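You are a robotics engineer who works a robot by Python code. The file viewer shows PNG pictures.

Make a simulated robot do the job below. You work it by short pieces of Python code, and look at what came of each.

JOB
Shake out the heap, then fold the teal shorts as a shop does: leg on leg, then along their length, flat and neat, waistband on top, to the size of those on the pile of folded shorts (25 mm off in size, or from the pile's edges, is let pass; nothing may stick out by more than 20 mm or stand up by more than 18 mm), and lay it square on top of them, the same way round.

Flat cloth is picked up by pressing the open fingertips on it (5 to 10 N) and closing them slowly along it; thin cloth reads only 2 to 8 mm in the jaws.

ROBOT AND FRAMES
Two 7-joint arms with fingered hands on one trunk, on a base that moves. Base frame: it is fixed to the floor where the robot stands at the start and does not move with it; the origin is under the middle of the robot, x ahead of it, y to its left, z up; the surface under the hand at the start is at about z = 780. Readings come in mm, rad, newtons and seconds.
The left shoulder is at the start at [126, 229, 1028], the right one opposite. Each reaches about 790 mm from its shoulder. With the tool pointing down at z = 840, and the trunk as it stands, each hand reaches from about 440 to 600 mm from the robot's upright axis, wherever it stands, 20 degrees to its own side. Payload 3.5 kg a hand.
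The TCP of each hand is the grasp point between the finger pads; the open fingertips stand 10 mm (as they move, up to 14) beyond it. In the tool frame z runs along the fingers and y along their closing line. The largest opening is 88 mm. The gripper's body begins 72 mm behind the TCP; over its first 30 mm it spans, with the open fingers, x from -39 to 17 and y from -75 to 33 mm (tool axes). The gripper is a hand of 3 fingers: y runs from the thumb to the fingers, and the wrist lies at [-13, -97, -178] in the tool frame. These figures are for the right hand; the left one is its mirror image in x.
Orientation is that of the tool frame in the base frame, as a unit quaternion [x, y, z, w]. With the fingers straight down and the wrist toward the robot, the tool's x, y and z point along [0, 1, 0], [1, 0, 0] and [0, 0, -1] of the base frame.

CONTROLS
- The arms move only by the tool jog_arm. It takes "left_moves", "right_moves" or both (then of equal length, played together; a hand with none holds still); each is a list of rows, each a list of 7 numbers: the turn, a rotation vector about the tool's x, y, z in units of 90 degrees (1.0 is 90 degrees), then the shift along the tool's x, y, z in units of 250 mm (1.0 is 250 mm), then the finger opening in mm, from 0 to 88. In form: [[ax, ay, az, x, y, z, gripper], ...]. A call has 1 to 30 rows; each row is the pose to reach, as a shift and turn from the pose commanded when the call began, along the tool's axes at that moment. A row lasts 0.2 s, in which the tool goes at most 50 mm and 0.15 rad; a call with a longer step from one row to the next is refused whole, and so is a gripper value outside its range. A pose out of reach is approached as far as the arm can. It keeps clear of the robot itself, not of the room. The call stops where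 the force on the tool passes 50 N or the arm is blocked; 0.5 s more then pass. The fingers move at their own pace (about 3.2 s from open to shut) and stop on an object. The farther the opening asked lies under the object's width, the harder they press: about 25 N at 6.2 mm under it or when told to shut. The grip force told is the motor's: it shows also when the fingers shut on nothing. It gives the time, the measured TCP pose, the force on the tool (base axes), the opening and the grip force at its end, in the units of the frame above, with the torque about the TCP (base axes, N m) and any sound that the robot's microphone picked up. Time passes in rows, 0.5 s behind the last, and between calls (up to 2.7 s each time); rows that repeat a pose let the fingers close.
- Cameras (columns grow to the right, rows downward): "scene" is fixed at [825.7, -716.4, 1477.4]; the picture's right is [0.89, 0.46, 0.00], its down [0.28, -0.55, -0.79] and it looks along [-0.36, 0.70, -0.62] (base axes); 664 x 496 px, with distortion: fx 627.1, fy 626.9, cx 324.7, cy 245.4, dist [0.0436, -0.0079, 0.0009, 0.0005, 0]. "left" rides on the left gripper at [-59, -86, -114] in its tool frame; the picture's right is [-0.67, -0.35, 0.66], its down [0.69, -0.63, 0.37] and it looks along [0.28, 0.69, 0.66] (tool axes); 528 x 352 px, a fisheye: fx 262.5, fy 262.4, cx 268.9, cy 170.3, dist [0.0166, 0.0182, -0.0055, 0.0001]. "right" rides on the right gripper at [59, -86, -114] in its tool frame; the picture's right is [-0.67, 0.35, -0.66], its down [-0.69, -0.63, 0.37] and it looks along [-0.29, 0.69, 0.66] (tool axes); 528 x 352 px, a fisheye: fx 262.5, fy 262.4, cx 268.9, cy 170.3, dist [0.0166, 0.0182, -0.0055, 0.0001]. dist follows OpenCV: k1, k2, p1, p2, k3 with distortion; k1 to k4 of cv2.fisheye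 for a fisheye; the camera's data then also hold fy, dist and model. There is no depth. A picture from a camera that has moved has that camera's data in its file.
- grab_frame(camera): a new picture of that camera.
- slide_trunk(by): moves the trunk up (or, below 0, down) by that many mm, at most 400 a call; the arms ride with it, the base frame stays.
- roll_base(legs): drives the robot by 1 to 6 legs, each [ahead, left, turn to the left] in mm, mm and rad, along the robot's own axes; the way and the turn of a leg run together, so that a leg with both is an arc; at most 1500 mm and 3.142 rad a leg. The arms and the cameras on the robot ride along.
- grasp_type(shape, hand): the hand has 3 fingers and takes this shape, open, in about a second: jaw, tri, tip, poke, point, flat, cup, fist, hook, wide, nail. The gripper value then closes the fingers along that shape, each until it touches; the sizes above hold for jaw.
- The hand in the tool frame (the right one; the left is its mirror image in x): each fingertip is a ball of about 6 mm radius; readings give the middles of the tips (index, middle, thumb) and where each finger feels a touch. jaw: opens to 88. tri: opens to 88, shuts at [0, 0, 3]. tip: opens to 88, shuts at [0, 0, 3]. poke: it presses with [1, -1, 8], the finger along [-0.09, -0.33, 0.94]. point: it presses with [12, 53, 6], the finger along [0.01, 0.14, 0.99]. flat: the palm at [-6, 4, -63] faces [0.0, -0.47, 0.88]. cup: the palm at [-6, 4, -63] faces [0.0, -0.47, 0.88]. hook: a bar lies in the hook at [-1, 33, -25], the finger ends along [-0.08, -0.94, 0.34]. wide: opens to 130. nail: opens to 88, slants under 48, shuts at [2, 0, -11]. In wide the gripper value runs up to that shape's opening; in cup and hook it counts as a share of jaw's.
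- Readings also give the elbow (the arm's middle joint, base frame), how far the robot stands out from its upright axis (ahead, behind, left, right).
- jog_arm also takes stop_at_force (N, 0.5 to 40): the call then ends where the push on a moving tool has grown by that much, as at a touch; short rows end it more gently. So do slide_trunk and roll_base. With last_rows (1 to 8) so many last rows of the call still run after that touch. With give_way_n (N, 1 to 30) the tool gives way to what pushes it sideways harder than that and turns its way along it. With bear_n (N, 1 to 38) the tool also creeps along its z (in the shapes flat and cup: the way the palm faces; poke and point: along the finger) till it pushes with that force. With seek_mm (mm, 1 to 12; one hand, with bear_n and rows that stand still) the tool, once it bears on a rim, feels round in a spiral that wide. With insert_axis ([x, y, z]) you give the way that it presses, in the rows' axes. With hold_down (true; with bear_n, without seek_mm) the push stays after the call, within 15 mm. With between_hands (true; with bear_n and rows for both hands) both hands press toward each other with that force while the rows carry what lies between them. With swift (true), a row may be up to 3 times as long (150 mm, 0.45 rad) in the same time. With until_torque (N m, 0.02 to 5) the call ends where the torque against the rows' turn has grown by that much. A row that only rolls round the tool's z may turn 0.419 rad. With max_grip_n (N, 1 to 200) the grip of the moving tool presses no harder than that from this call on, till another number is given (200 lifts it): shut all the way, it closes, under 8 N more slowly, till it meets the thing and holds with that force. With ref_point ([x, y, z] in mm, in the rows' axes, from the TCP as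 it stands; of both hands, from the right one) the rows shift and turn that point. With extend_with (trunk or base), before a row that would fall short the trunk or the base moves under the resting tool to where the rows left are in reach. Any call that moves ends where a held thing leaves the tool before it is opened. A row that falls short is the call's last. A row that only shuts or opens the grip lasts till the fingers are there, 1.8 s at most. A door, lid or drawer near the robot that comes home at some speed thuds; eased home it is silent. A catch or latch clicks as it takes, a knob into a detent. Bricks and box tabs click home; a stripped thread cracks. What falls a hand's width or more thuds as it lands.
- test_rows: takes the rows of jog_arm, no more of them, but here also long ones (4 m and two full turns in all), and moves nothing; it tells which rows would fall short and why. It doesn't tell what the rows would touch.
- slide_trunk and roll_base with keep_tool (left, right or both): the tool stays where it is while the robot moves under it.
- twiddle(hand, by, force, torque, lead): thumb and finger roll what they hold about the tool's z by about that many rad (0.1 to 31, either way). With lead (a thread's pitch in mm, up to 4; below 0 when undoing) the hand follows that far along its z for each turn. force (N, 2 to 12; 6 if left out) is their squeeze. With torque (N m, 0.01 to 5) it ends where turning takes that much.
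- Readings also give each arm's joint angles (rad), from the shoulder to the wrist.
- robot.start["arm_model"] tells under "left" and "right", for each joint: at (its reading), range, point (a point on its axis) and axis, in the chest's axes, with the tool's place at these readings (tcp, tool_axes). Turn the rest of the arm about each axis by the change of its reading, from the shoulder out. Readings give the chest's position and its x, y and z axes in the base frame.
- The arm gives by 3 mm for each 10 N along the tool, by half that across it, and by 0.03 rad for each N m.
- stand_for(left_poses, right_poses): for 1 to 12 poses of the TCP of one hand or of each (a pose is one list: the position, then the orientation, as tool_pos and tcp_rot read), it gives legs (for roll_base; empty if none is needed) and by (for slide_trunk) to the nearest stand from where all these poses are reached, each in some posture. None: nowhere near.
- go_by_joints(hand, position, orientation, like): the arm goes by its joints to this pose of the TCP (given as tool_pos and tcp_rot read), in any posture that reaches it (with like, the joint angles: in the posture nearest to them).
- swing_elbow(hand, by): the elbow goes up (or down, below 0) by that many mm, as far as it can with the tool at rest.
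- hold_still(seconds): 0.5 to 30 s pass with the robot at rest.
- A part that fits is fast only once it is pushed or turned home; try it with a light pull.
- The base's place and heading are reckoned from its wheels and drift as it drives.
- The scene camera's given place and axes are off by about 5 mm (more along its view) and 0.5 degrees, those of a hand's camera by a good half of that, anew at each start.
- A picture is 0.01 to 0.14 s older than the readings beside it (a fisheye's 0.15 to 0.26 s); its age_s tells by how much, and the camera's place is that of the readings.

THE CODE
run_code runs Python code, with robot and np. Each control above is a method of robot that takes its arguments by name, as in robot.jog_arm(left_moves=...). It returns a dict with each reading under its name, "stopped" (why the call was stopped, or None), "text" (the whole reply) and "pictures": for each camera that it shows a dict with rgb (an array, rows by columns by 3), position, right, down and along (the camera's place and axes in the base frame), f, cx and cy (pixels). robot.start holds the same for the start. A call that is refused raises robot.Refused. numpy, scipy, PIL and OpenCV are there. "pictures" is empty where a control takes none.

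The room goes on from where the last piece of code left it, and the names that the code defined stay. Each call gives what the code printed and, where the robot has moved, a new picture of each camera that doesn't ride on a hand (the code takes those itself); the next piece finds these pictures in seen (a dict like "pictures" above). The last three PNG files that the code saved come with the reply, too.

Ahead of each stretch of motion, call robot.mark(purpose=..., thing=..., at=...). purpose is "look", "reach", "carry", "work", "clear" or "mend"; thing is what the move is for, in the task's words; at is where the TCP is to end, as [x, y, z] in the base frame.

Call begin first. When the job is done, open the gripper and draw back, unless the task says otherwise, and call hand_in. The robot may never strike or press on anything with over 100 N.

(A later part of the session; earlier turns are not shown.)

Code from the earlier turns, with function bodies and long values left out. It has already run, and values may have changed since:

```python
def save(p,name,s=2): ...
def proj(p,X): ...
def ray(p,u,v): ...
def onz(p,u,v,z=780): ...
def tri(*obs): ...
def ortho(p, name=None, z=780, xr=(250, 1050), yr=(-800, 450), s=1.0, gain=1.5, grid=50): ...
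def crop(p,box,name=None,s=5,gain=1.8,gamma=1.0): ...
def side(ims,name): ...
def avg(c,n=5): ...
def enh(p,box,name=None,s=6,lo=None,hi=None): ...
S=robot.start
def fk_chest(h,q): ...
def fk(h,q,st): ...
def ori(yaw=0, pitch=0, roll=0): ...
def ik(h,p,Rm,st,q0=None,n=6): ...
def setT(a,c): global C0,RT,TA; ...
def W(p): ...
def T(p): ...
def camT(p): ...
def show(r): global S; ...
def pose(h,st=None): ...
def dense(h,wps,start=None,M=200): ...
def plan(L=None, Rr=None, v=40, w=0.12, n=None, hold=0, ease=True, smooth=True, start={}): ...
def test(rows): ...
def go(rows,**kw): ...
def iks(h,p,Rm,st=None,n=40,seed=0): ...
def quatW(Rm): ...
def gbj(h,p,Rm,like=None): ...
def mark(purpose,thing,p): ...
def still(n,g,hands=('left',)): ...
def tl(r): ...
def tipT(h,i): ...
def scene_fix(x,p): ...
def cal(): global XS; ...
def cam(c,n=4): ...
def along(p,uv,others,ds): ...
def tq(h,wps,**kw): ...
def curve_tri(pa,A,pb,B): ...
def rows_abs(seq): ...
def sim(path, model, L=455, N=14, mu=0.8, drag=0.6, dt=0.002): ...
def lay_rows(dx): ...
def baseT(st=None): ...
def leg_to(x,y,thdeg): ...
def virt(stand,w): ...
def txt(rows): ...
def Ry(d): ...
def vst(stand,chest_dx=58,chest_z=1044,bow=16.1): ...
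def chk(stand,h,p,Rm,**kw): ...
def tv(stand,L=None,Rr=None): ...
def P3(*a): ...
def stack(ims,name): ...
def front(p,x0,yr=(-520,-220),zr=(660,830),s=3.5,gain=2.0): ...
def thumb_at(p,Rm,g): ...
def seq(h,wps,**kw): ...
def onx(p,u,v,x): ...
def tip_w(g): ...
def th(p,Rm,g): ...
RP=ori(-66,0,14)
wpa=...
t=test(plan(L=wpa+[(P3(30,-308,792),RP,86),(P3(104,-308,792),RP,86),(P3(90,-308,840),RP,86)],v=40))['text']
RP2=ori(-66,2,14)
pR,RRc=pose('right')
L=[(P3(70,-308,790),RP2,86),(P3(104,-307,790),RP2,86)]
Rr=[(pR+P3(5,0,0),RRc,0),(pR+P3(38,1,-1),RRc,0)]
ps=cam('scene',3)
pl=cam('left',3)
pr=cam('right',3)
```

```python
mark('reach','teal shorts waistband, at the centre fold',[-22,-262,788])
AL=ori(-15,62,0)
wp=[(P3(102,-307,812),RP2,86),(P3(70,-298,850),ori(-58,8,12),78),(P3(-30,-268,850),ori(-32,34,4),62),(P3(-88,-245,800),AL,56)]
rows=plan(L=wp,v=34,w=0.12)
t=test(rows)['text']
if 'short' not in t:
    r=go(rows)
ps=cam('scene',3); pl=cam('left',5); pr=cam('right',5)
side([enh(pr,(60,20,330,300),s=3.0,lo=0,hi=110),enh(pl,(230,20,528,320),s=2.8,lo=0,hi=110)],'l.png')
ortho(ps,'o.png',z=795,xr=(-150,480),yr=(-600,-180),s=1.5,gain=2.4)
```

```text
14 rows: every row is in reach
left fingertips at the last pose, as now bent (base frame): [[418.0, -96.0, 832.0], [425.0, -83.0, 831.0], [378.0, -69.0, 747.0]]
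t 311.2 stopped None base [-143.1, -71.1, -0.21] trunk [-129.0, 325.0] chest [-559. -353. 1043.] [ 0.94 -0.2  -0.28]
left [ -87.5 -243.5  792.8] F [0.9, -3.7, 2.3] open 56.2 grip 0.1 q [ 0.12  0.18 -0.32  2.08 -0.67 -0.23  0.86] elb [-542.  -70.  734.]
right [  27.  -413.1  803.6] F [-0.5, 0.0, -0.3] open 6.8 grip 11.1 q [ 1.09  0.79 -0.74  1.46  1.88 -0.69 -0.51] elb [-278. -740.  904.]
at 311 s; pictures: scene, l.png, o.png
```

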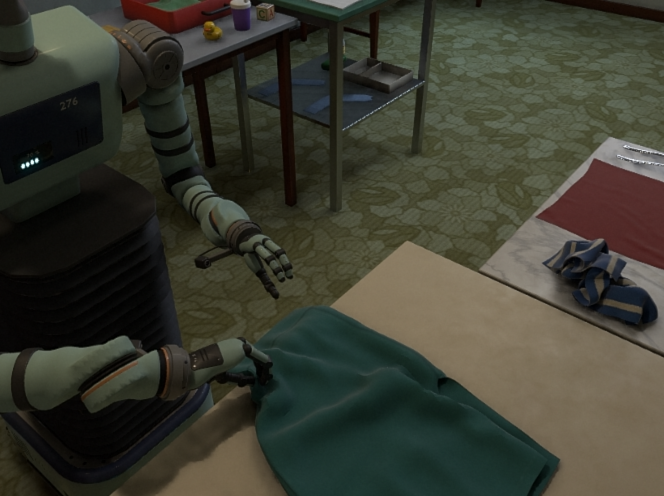

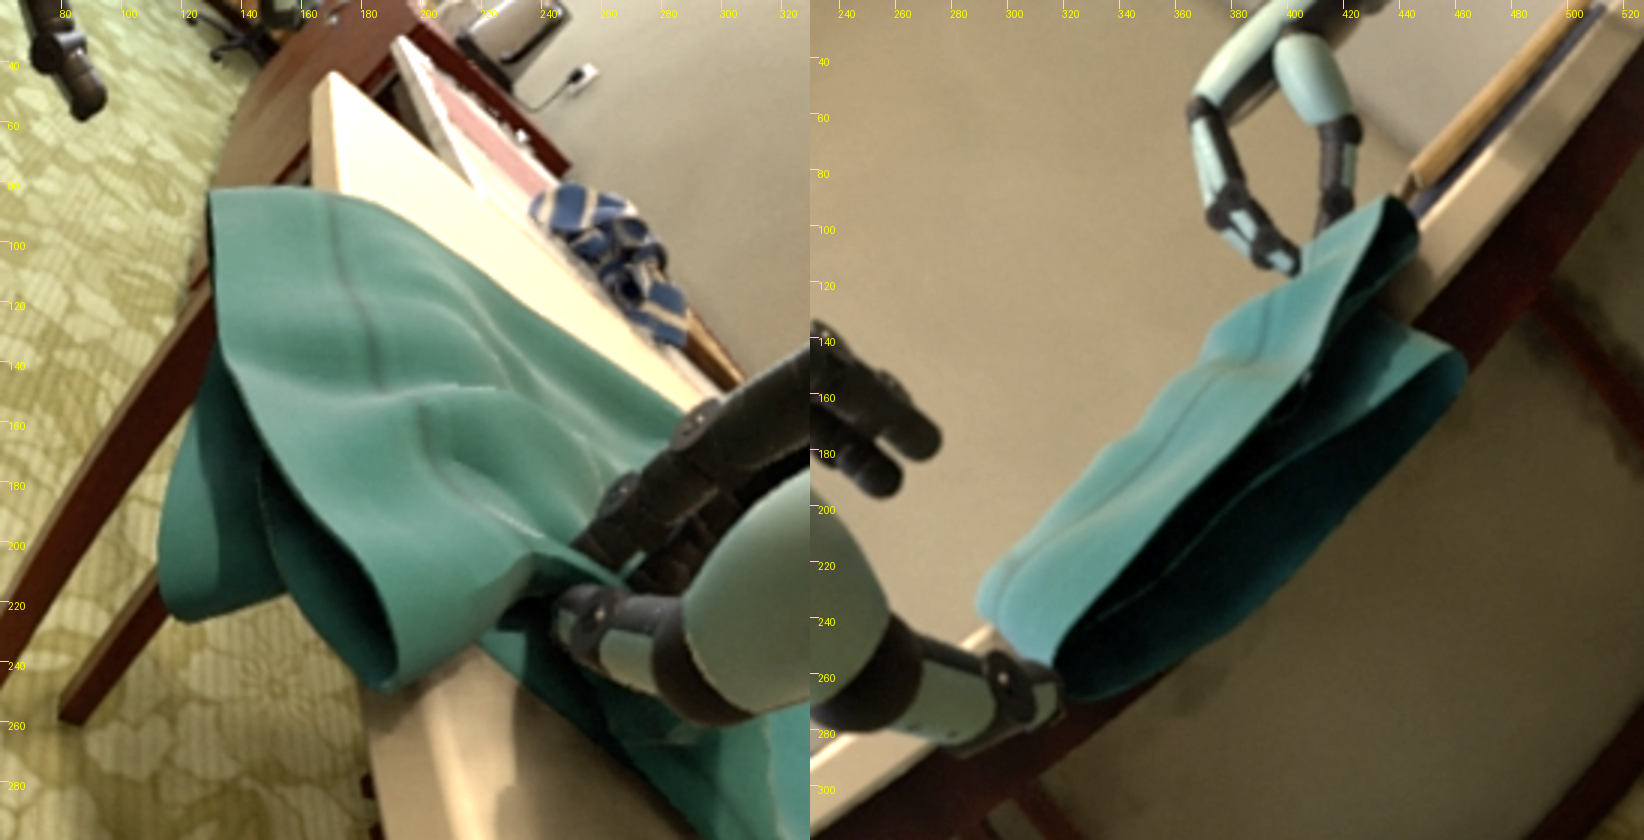

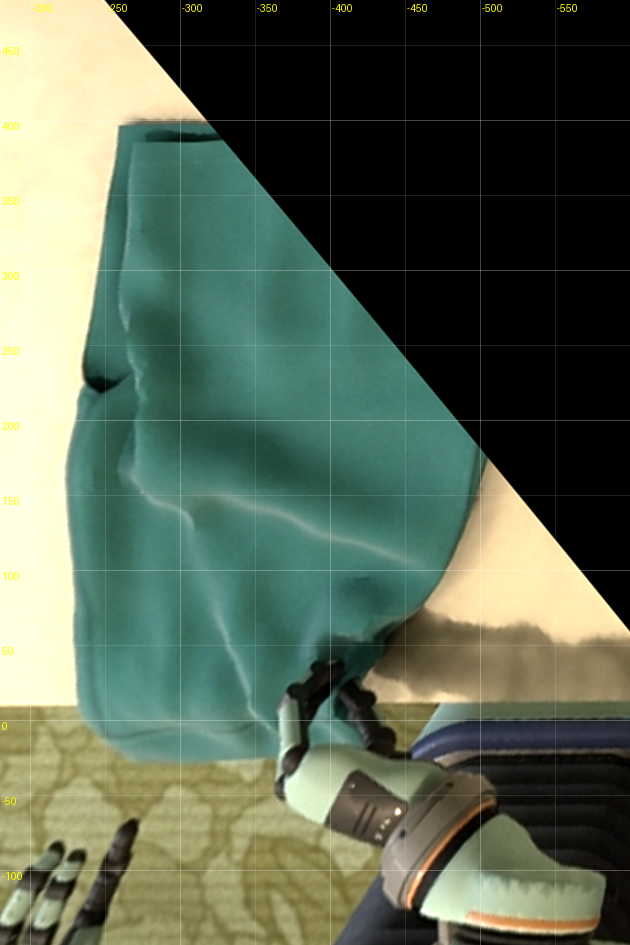

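```python
print('fold corner',tri((pl,316,258),(pr,129,84)))
print('bottom corner',tri((pl,463,150),(pr,119,225)))
print('top corner',tri((pl,440,91),(pr,189,249)))
for uv in ((325,269),(345,265),(375,245),(410,212),(440,183),(462,157)): print(uv,[np.round(onx(pl,*uv,x)).tolist() for x in (-35,-25,-15)])
curve_tri(pl,[(316,258),(335,225),(365,192),(395,162),(415,130)],pr,[(129,84),(131,110),(134,138),(150,165),(175,198),(189,230)])
print(pl['position'],[np.round(tipT('left',i)) for i in range(3)])
enh(pl,(280,70,480,290),'l.png',s=5,lo=0,hi=60)
```

```text
fold corner (array([ -46.4, -240.3,  758. ]), [0.4, 0.4])
bottom corner (array([ -26.5, -393.7,  737.2]), [0.0, 0.0])
top corner (array([ -12.8, -433.4,  787.2]), [3.3, 3.3])
(325, 269) [[-35.0, -239.0, 746.0], [-25.0, -238.0, 745.0], [-15.0, -237.0, 743.0]]
(345, 265) [[-35.0, -253.0, 738.0], [-25.0, -252.0, 737.0], [-15.0, -252.0, 735.0]]
(375, 245) [[-35.0, -280.0, 735.0], [-25.0, -281.0, 733.0], [-15.0, -281.0, 732.0]]
(410, 212) [[-35.0, -317.0, 735.0], [-25.0, -320.0, 734.0], [-15.0, -322.0, 732.0]]
(440, 183) [[-35.0, -352.0, 734.0], [-25.0, -356.0, 733.0], [-15.0, -361.0, 731.0]]
(462, 157) [[-35.0, -383.0, 735.0], [-25.0, -389.0, 734.0], [-15.0, -395.0, 732.0]]
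(316, 258) [129.  85.] [ -45.5 -240.4  757.5] [0.1, 0.1]
(335, 225) [129.  85.] [ -49.5 -266.2  767.5] [0.1, 0.1]
(365, 192) [130.  99.] [ -46.7 -298.4  771. ] [0.1, 0.1]
(395, 162) [132. 123.] [ -41.4 -332.8  772. ] [0.1, 0.1]
(415, 130) [136. 142.] [ -40.5 -364.8  779.1] [0.0, 0.0]
[-239.13232727 -264.19615828  769.5       ] [array([ -71., -253.,  821.]), array([ -67., -239.,  822.]), array([-101., -240.,  760.])]
at 311 s; pictures: l.png
```

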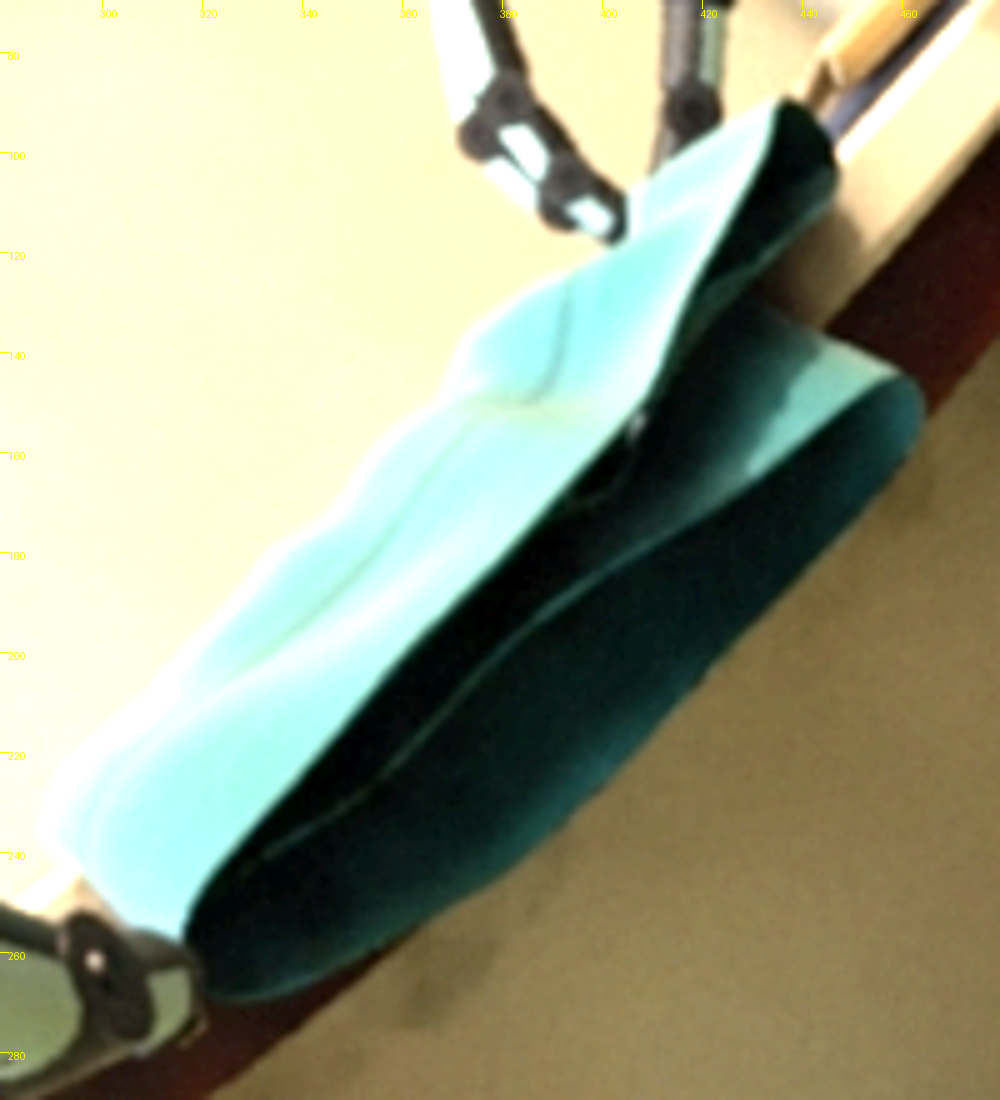

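```python
def fg(p,Rm,g):
    zt=np.interp(g,[0,60,88,110,130],[3,3,2.5,-4.5,-12])
    return (np.array(p,float)-Rm@np.array([2,(g/2+5.5),zt]),Rm,g)
AS=ori(-22,40,0); pR,RRc=pose('right')
L=[fg((-30,-272,825),ori(-19,50,0),76),fg((4,-284,808),AS,86),fg((6,-284,790.5),AS,86)]
Rr=[(P3(12,-402,810),RRc,0),(P3(-6,-388,809),RRc,0),(P3(-13,-383,803),RRc,0)]
rows=plan(L=L,Rr=Rr,v=14,w=0.07,hold=1)
t=test(rows)['text']
if 'short' not in t:
    mark('work','teal shorts: line up the waistband corners and smooth toward the fold',[-13,-383,803])
    r=go(rows)
    print([np.round(tipT('left',i),1) for i in range(3)])
ps=cam('scene',3); pl=cam('left',4); pr=cam('right',4)
side([enh(pr,(60,20,330,300),s=3.0,lo=0,hi=110),enh(pl,(200,20,528,340),s=2.6,lo=0,hi=110)],'l.png')
```

```text
11 rows: every row is in reach
left fingertips at the last pose, as now bent (base frame): [[469.0, -139.0, 780.0], [477.0, -127.0, 780.0], [428.0, -105.0, 736.0]]
right fingertips at the last pose, as now bent (base frame): [[443.0, -221.0, 805.0], [453.0, -230.0, 805.0], [438.0, -232.0, 800.0]]
t 314.6 stopped None base [-143.1, -71.2, -0.21] trunk [-129.0, 325.0] chest [-559. -353. 1044.] [ 0.94 -0.2  -0.28]
left [ -30.6 -271.5  760.9] F [1.3, -2.1, 1.4] open 86.8 grip 0.0 q [ 0.53  0.5  -0.51  1.96  0.08 -0.79  0.88] elb [-409.    1.  775.]
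right [ -14.  -382.4  803.1] F [0.3, -0.6, 0.1] open 6.8 grip 11.1 q [ 1.07  0.82 -0.82  1.66  1.6  -0.58 -0.23] elb [-285. -749.  905.]
[array([   3.8, -290.9,  790.7]), array([   9.3, -278. ,  790. ]), array([ -65.2, -258.1,  729.5])]
at 315 s; pictures: scene, l.png
```

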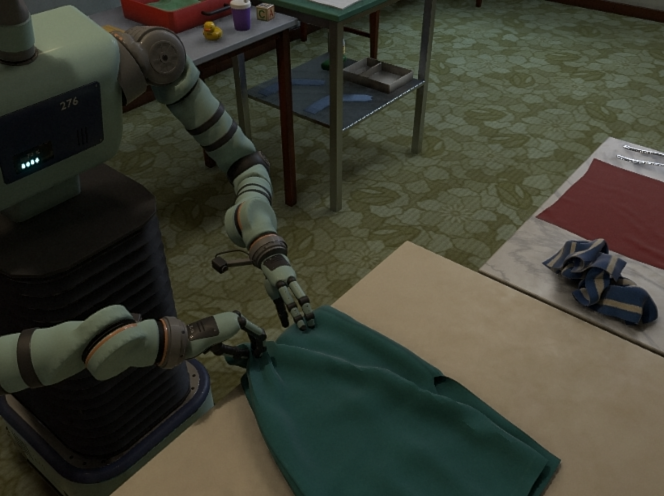

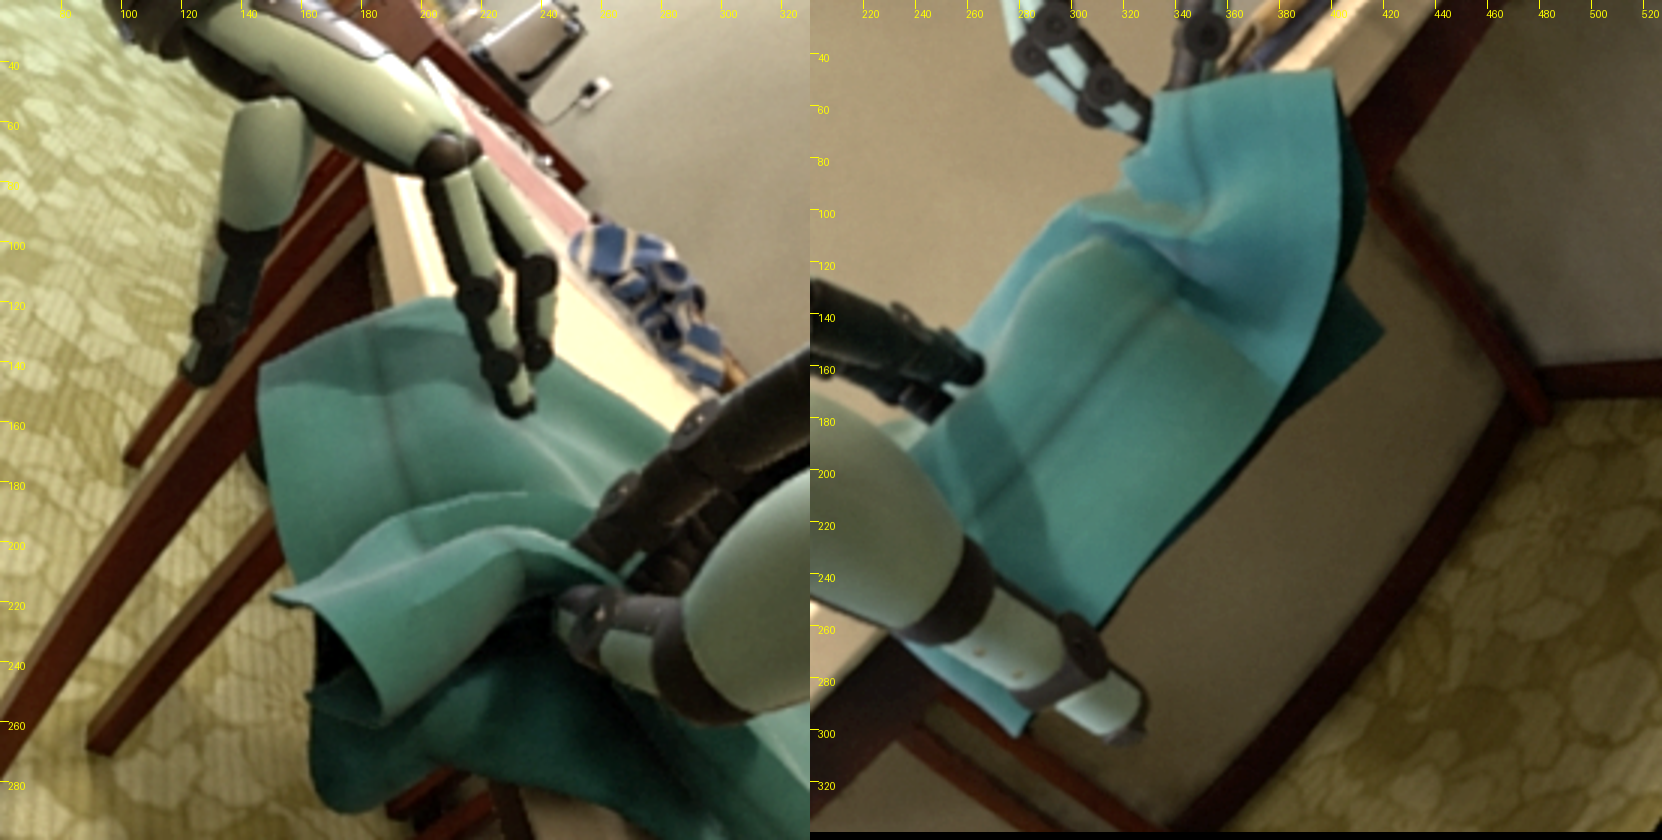

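```python
print('fold corner before',tri((pl,281,303),(pr,146,141)),'bottom',tri((pl,420,147),(pr,170,290)))
r=go(plan(L=[fg((12,-248,790),AS,86)],v=7))
print([np.round(tipT('left',i),1) for i in range(3)])
ps=cam('scene',3); pl=cam('left',4); pr=cam('right',4)
side([enh(pr,(60,20,330,300),s=3.0,lo=0,hi=110),enh(pl,(200,20,528,340),s=2.6,lo=0,hi=110)],'l.png')
ortho(ps,'o.png',z=795,xr=(-150,480),yr=(-600,-180),s=1.5,gain=2.4)
```

```text
fold corner before (array([ -40.8, -235.2,  726.4]), [0.7, 0.7]) bottom (array([ -11.9, -384.6,  708.4]), [0.8, 0.8])
t 316.7 stopped None base [-143.1, -71.2, -0.21] trunk [-129.0, 325.0] chest [-559. -353. 1044.] [ 0.94 -0.2  -0.28]
left [ -24.2 -235.2  761.3] F [-0.4, -2.1, 0.8] open 87.1 grip 0.0 q [ 0.52  0.6  -0.48  1.96  0.14 -0.71  0.87] elb [-413.   31.  788.]
right [ -14.3 -382.8  803.5] F [0.0, -0.8, -0.2] open 6.8 grip 11.2 q [ 1.07  0.83 -0.82  1.66  1.61 -0.58 -0.23] elb [-285. -749.  905.]
[array([  10.1, -254.6,  791.1]), array([  16.5, -242.2,  789.8]), array([ -58.9, -221.7,  730. ])]
at 317 s; pictures: scene, l.png, o.png
```

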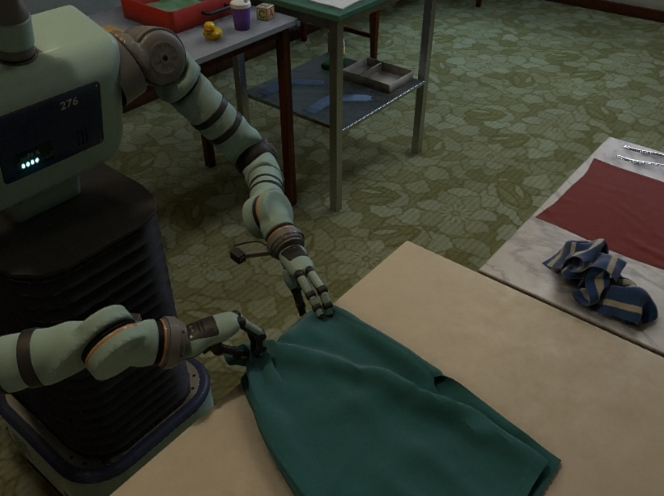

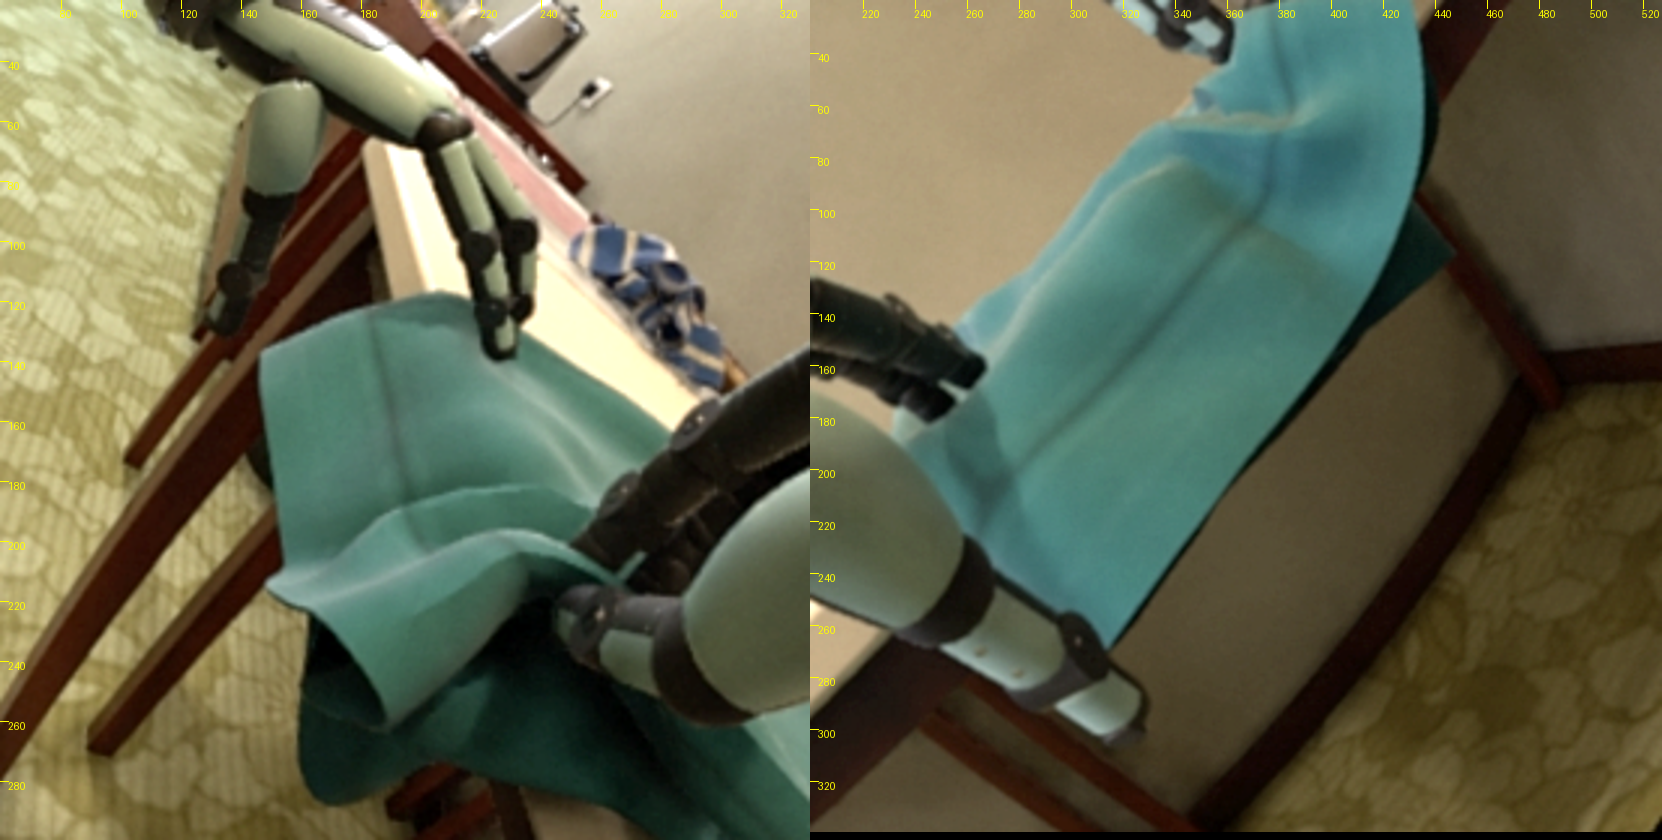

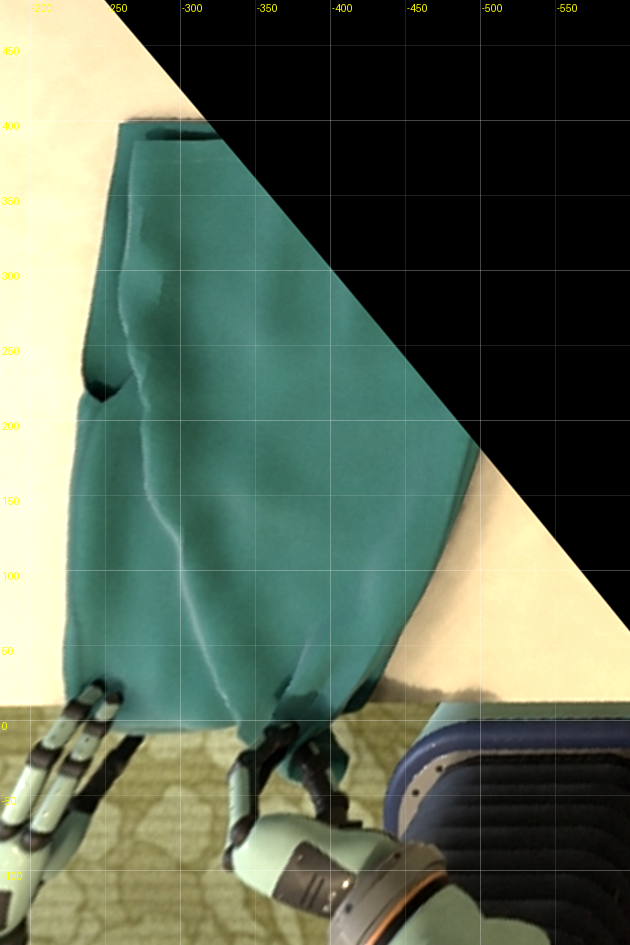

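```python
def setg(rows,h,gs):
    k=h+'_moves'; n=len(rows[k]); gg=np.interp(np.linspace(0,1,n),np.linspace(0,1,len(gs)),gs)
    for r_,g in zip(rows[k],gg): r_[6]=float(g)
    return rows
A72=ori(-14,72,0)
mark('mend','teal shorts: roll the centre seam to the fold',[-10,-240,745])
wp=[fg((8,-256,806),ori(-20,46,0),88),fg((2,-276,812),ori(-16,62,0),96),fg((6,-282,803),A72,98),fg((8,-282,790.5),A72,98)]
rows=setg(plan(L=wp,v=16,w=0.09,hold=1),'left',[88,96,98,98])
t=test(rows)['text']
if 'short' not in t:
    r=go(rows)
    print([np.round(tipT('left',i),1) for i in range(3)],S['left_fingertips'])
pl=cam('left',4); pr=cam('right',4)
side([enh(pr,(60,20,330,300),s=3.0,lo=0,hi=110),enh(pl,(200,20,528,340),s=2.6,lo=0,hi=80)],'l.png')
```

```text
11 rows: every row is in reach
left fingertips at the last pose, as now bent (base frame): [[481.0, -144.0, 784.0], [489.0, -132.0, 783.0], [456.0, -125.0, 691.0]]
t 320.8 stopped None base [-143.1, -71.2, -0.21] trunk [-129.0, 325.0] chest [-559. -353. 1043.] [ 0.94 -0.2  -0.28]
left [  -8.5 -280.4  738.3] F [0.7, -3.8, 1.3] open 96.5 grip 0.1 q [ 0.44  0.24 -0.5   1.5   0.82  0.59 -0.9 ] elb [-441.  -66.  744.]
right [ -14.  -383.   803.4] F [-0.2, 0.7, -0.3] open 6.8 grip 11.1 q [ 1.07  0.83 -0.82  1.66  1.6  -0.58 -0.23] elb [-285. -749.  905.]
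[array([   6.1, -289.7,  790.5]), array([  10.3, -276.3,  791.1]), array([ -25.6, -276.1,  685. ])] [[-5.2, 54.7, -0.3], [8.8, 55.5, 0.3], [-0.2, -56.1, -0.5]]
at 321 s; pictures: scene, l.png
```

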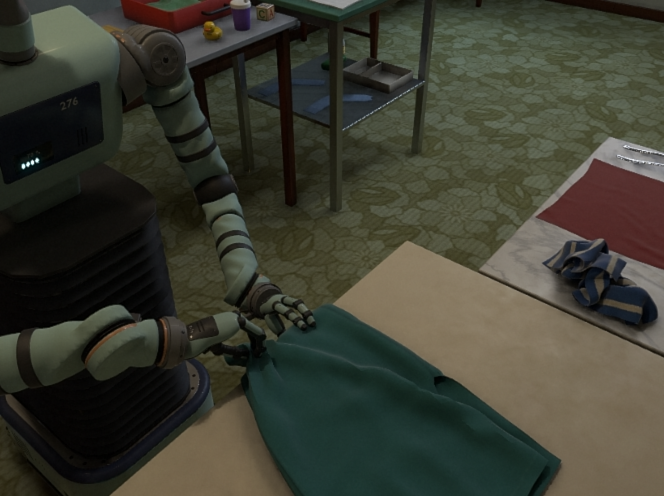

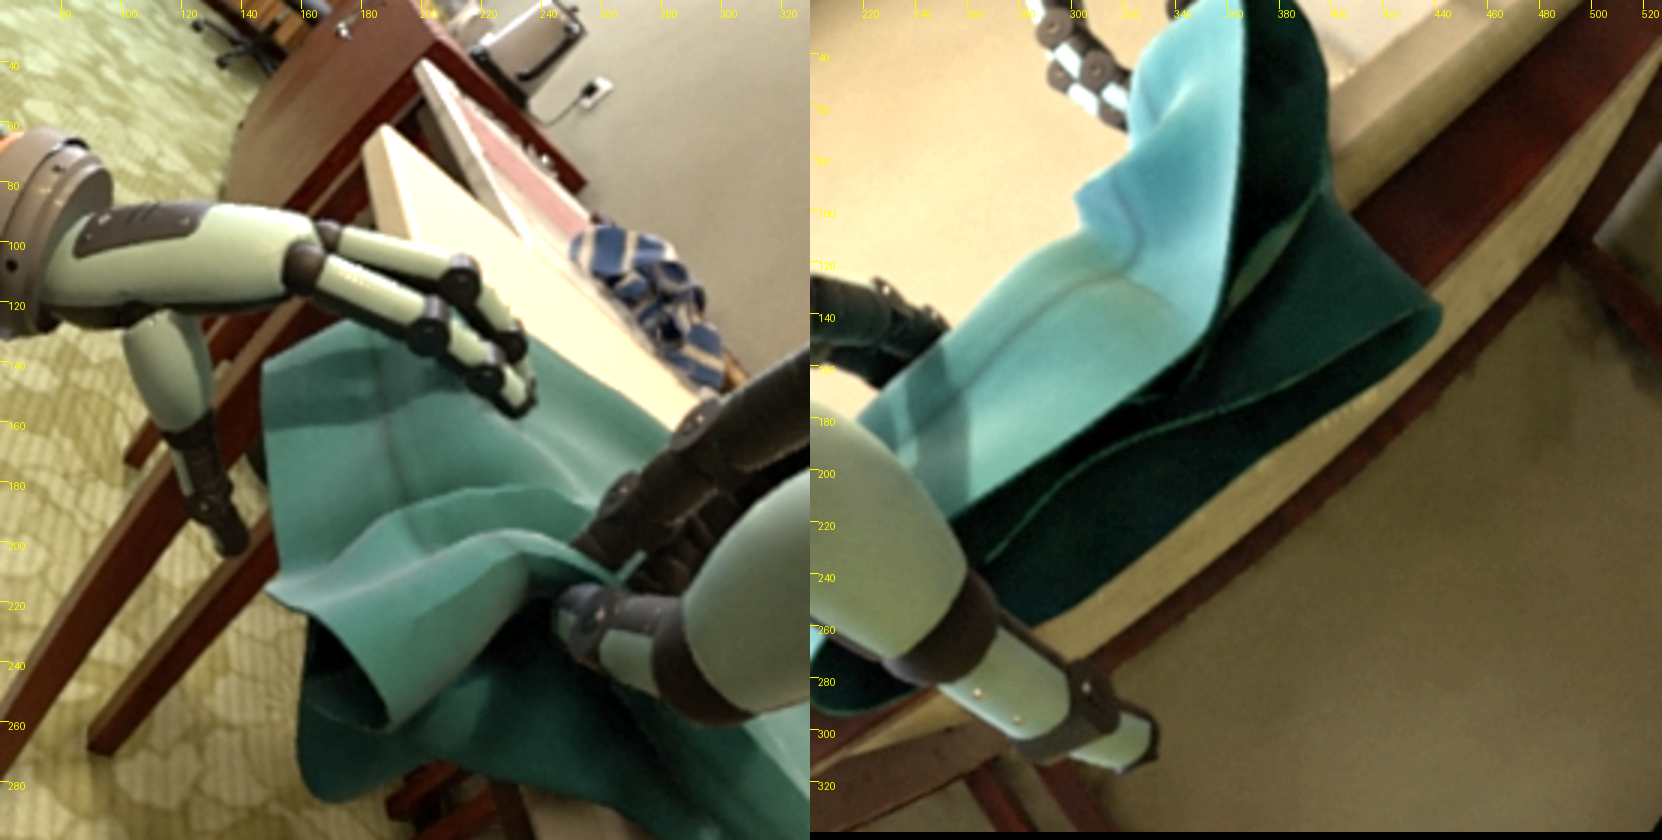

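```python
rows=setg(plan(L=[fg((8,-279,788.5),A72,98),fg((10,-246,788.5),A72,98)],v=7),'left',[98,98])
r=go(rows)
print([np.round(tipT('left',i),1) for i in range(3)],S['left_fingertips'])
ps=cam('scene',3); pl=cam('left',4); pr=cam('right',4)
side([enh(pr,(60,20,330,300),s=3.0,lo=0,hi=110),enh(pl,(160,20,528,340),s=2.6,lo=0,hi=80)],'l.png')
ortho(ps,'o.png',z=795,xr=(-150,480),yr=(-600,-180),s=1.5,gain=2.4)
```

```text
t 323.0 stopped None base [-143.1, -71.2, -0.21] trunk [-129.0, 325.0] chest [-560. -354. 1044.] [ 0.94 -0.2  -0.28]
left [  -6.5 -244.5  737.3] F [-0.1, -6.1, 3.6] open 95.0 grip 0.0 q [ 0.43  0.32 -0.48  1.53  0.83  0.58 -0.84] elb [-444.  -41.  748.]
right [ -14.5 -382.8  803.6] F [-0.7, 1.3, -1.3] open 6.8 grip 11.6 q [ 1.07  0.82 -0.82  1.66  1.61 -0.58 -0.23] elb [-285. -749.  905.]
[array([   8.6, -253.4,  787.9]), array([  13.2, -240. ,  789.7]), array([ -23.2, -239.7,  685.3])] [[-4.8, 53.3, 0.3], [9.3, 55.4, 0.9], [0.4, -54.8, -0.5]]
at 323 s; pictures: scene, l.png, o.png
```

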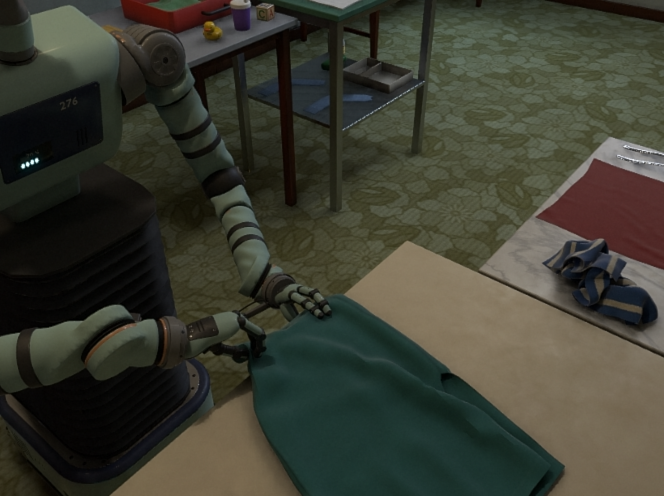

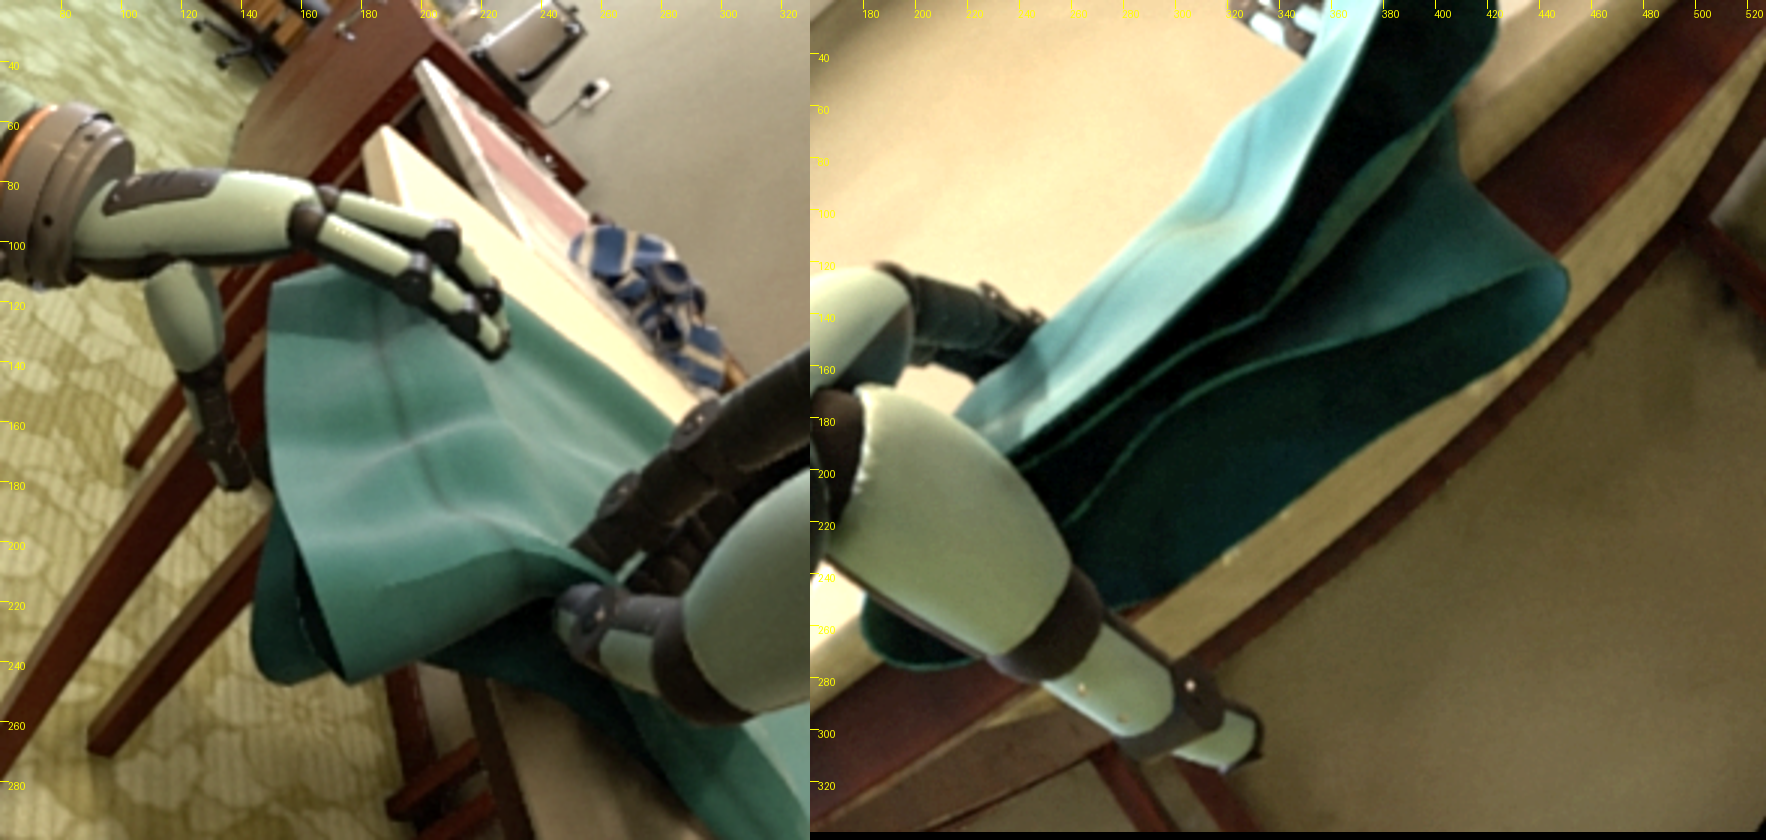

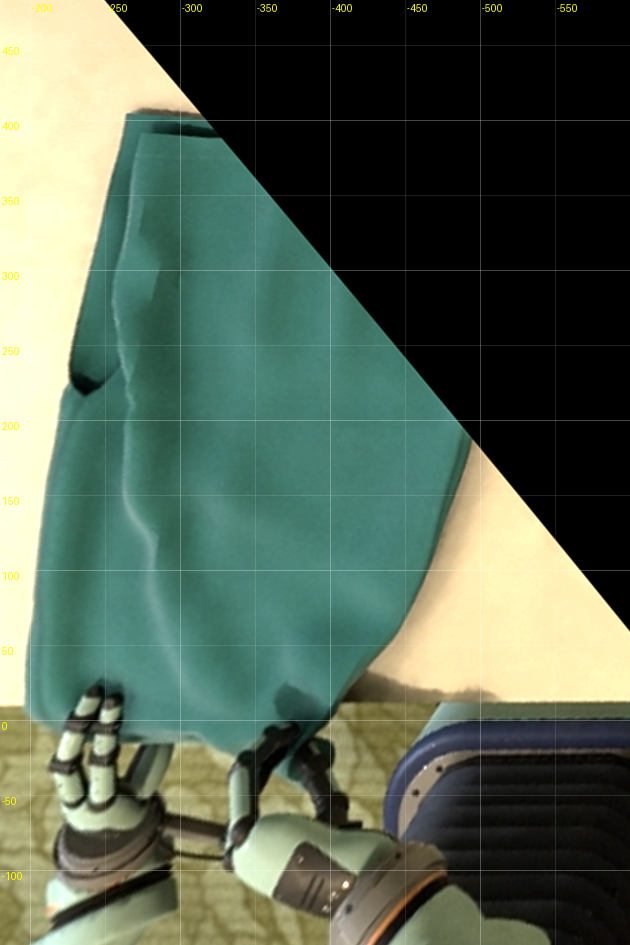

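```python
print('fold corner',tri((pl,180,258),(pr,151,114)),'bottom',tri((pl,451,128),(pr,153,247)))
for uv in ((195,276),(220,275),(290,249),(340,215),(400,177)): print(uv,[np.round(onx(pl,*uv,x)).tolist() for x in (-35,-25,-15)])
A86=ori(-14,86,0); RL0=ori(-16,62,0)
sc=[th((-14,-234,698),ori(-14,79,0),94),th((2,-230,699),A86,90),th((-4,-229,718),A86,74),th((-16,-228,742),ori(-14,82,0),56),th((-26,-228,764),ori(-15,74,0),40),th((-30,-228,779),RL0,20),th((-30,-228,781),RL0,0)]
ft=[(P3(-50,-250,880),Ry(10)@RL0,0),(P3(-115,-275,1020),Ry(35)@RL0,0),(P3(-40,-275,940),Ry(60)@RL0,0),(P3(45,-275,820),Ry(80)@RL0,0)]
print(seq('left',sc+ft))
```

```text
fold corner (array([ -43.9, -196.6,  739.1]), [0.2, 0.2]) bottom (array([ -23. , -348.3,  708.2]), [0.7, 0.7])
(195, 276) [[-35.0, -194.0, 729.0], [-25.0, -188.0, 733.0], [-15.0, -182.0, 736.0]]
(220, 275) [[-35.0, -208.0, 722.0], [-25.0, -203.0, 725.0], [-15.0, -198.0, 728.0]]
(290, 249) [[-35.0, -245.0, 712.0], [-25.0, -243.0, 714.0], [-15.0, -241.0, 716.0]]
(340, 215) [[-35.0, -272.0, 711.0], [-25.0, -273.0, 712.0], [-15.0, -273.0, 714.0]]
(400, 177) [[-35.0, -304.0, 706.0], [-25.0, -307.0, 707.0], [-15.0, -310.0, 709.0]]
every row is in reach
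at 323 s; pictures: scene
```

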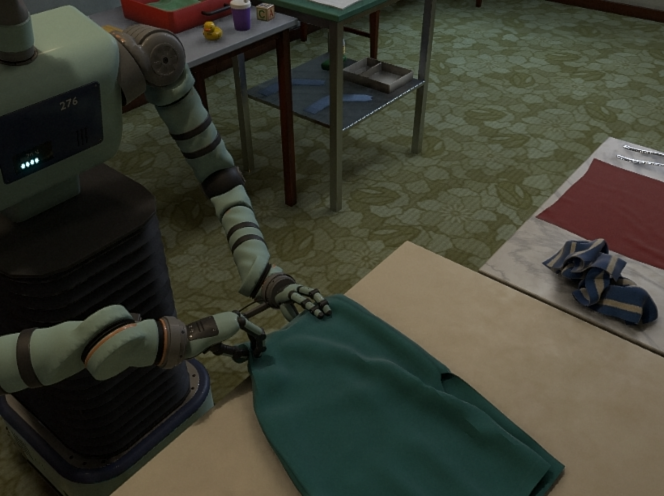

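```python
mark('work','teal shorts: pinch the waistband at the centre fold',[-34,-226,778])
key=np.array([ # x,y,z of thumb tip, pitch, opening
[-23,-239,693,73,96],[-16,-235,697,78,94],[-6,-231,698,83,92],[2,-229,699,86,90],[1,-228,708,86,82],[-3,-227,719,86,72],[-11,-226,732,84,60],[-21,-226,745,81,47],[-29,-226,756,77,33],[-33,-226,765,73,20],[-34,-226,771,70,8],[-34,-226,773,69,0]],float)
ti=np.r_[0,1,2,3,4.6,6.5,8.8,11.3,14,16.6,19,21]
tt=np.arange(0,22)
K=np.stack([np.interp(tt,ti,key[:,j]) for j in range(5)],1)
wl=[th(k[:3],ori(-14,k[3],0),k[4]) for k in K]
rows=rows_abs({'left':wl}); t=test(rows)['text']
if 'short' not in t:
    r=go(rows)
    print(S['left_fingertips'])
    ps=cam('scene',3); pl=cam('left',5); pr=cam('right',4)
    side([enh(pr,(80,30,330,320),s=3.0,lo=0,hi=110),enh(pl,(150,60,528,352),s=2.9,lo=0,hi=80)],'l.png')
```

```text
22 rows: every row is in reach
left fingertips at the last pose, as now bent (base frame): [[470.0, -85.0, 829.0], [477.0, -73.0, 829.0], [436.0, -63.0, 727.0]]
t 327.9 stopped None base [-143.1, -71.2, -0.21] trunk [-129.0, 325.0] chest [-559. -353. 1044.] [ 0.94 -0.2  -0.28]
left [ -34.1 -224.9  778.8] F [0.4, -4.6, 0.9] open 5.0 grip 25.3 q [ 0.27  0.24 -0.29  1.82  1.09  0.23 -1.02] elb [-494.  -55.  737.]
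right [ -14.3 -382.9  803.4] F [-1.0, 0.1, -1.0] open 6.8 grip 10.6 q [ 1.07  0.83 -0.82  1.66  1.61 -0.58 -0.23] elb [-285. -749.  905.]
[[-4.5, 8.0, 2.7], [9.1, 8.1, 3.2], [-1.3, -6.9, 1.6]]
at 328 s; pictures: scene, l.png
```

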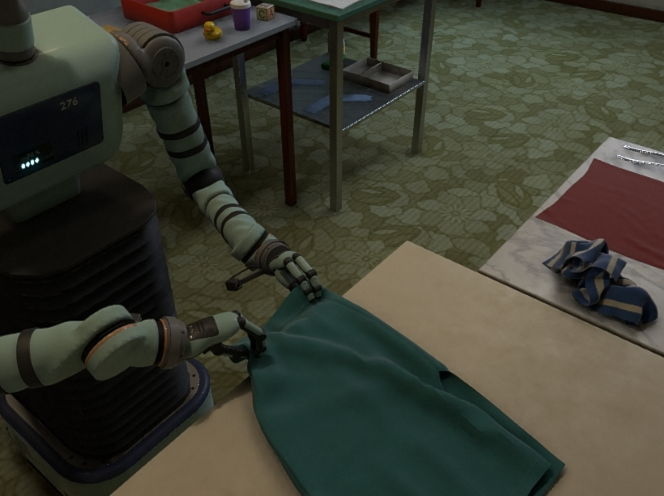

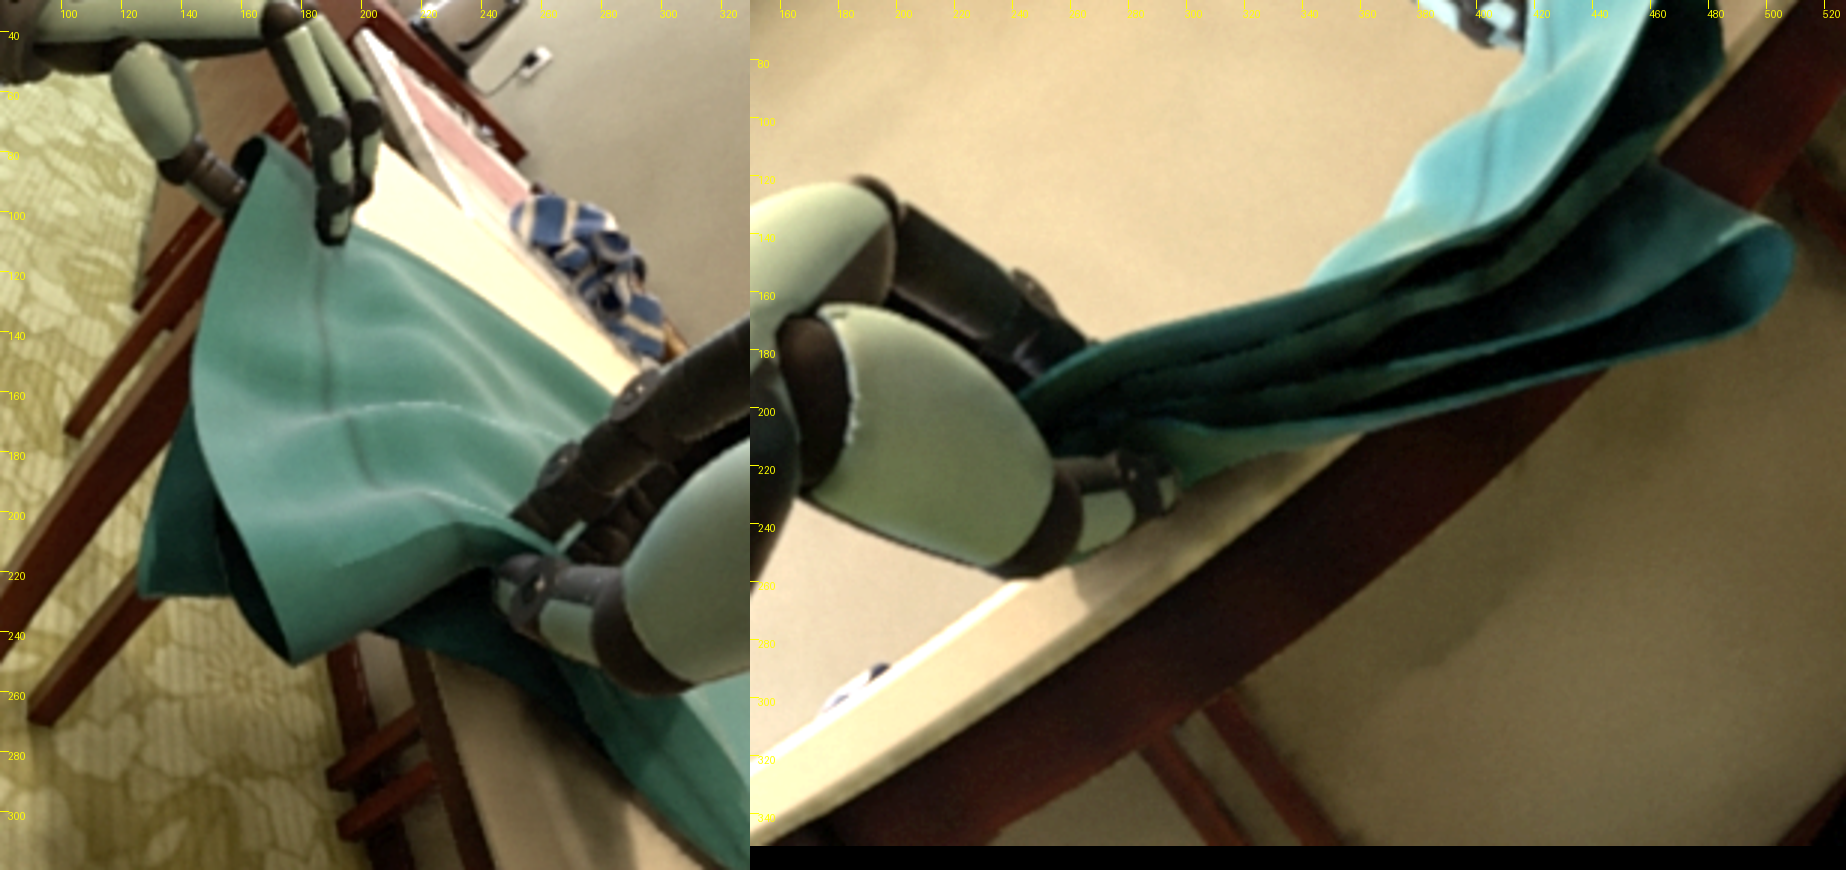

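```python
print('bottom',tri((pl,509,150),(pr,127,228)))
print('fold',tri((pl,240,200),(pr,163,77)))
enh(pl,(340,0,528,220),'l.png',s=4.5,lo=0,hi=80)
for d in (120,140,160,180):
    o=np.array(pr['position']); dd=ray(pr,177,251); X=o+dd*d; print(d,np.round(X),np.round(proj(pl,X)))
ortho(ps,'o.png',z=795,xr=(-150,480),yr=(-600,-150),s=1.5,gain=2.4)
```

```text
bottom (array([ -52. , -346.9,  717.7]), [0.5, 0.5])
fold (array([ -66.9, -220. ,  788.7]), [0.0, 0.0])
120 [ -62. -407.  783.] [477.  17.]
140 [ -51. -397.  771.] [481.  46.]
160 [ -40. -386.  758.] [483.  76.]
180 [ -29. -375.  745.] [483. 107.]
at 328 s; pictures: l.png, o.png
```

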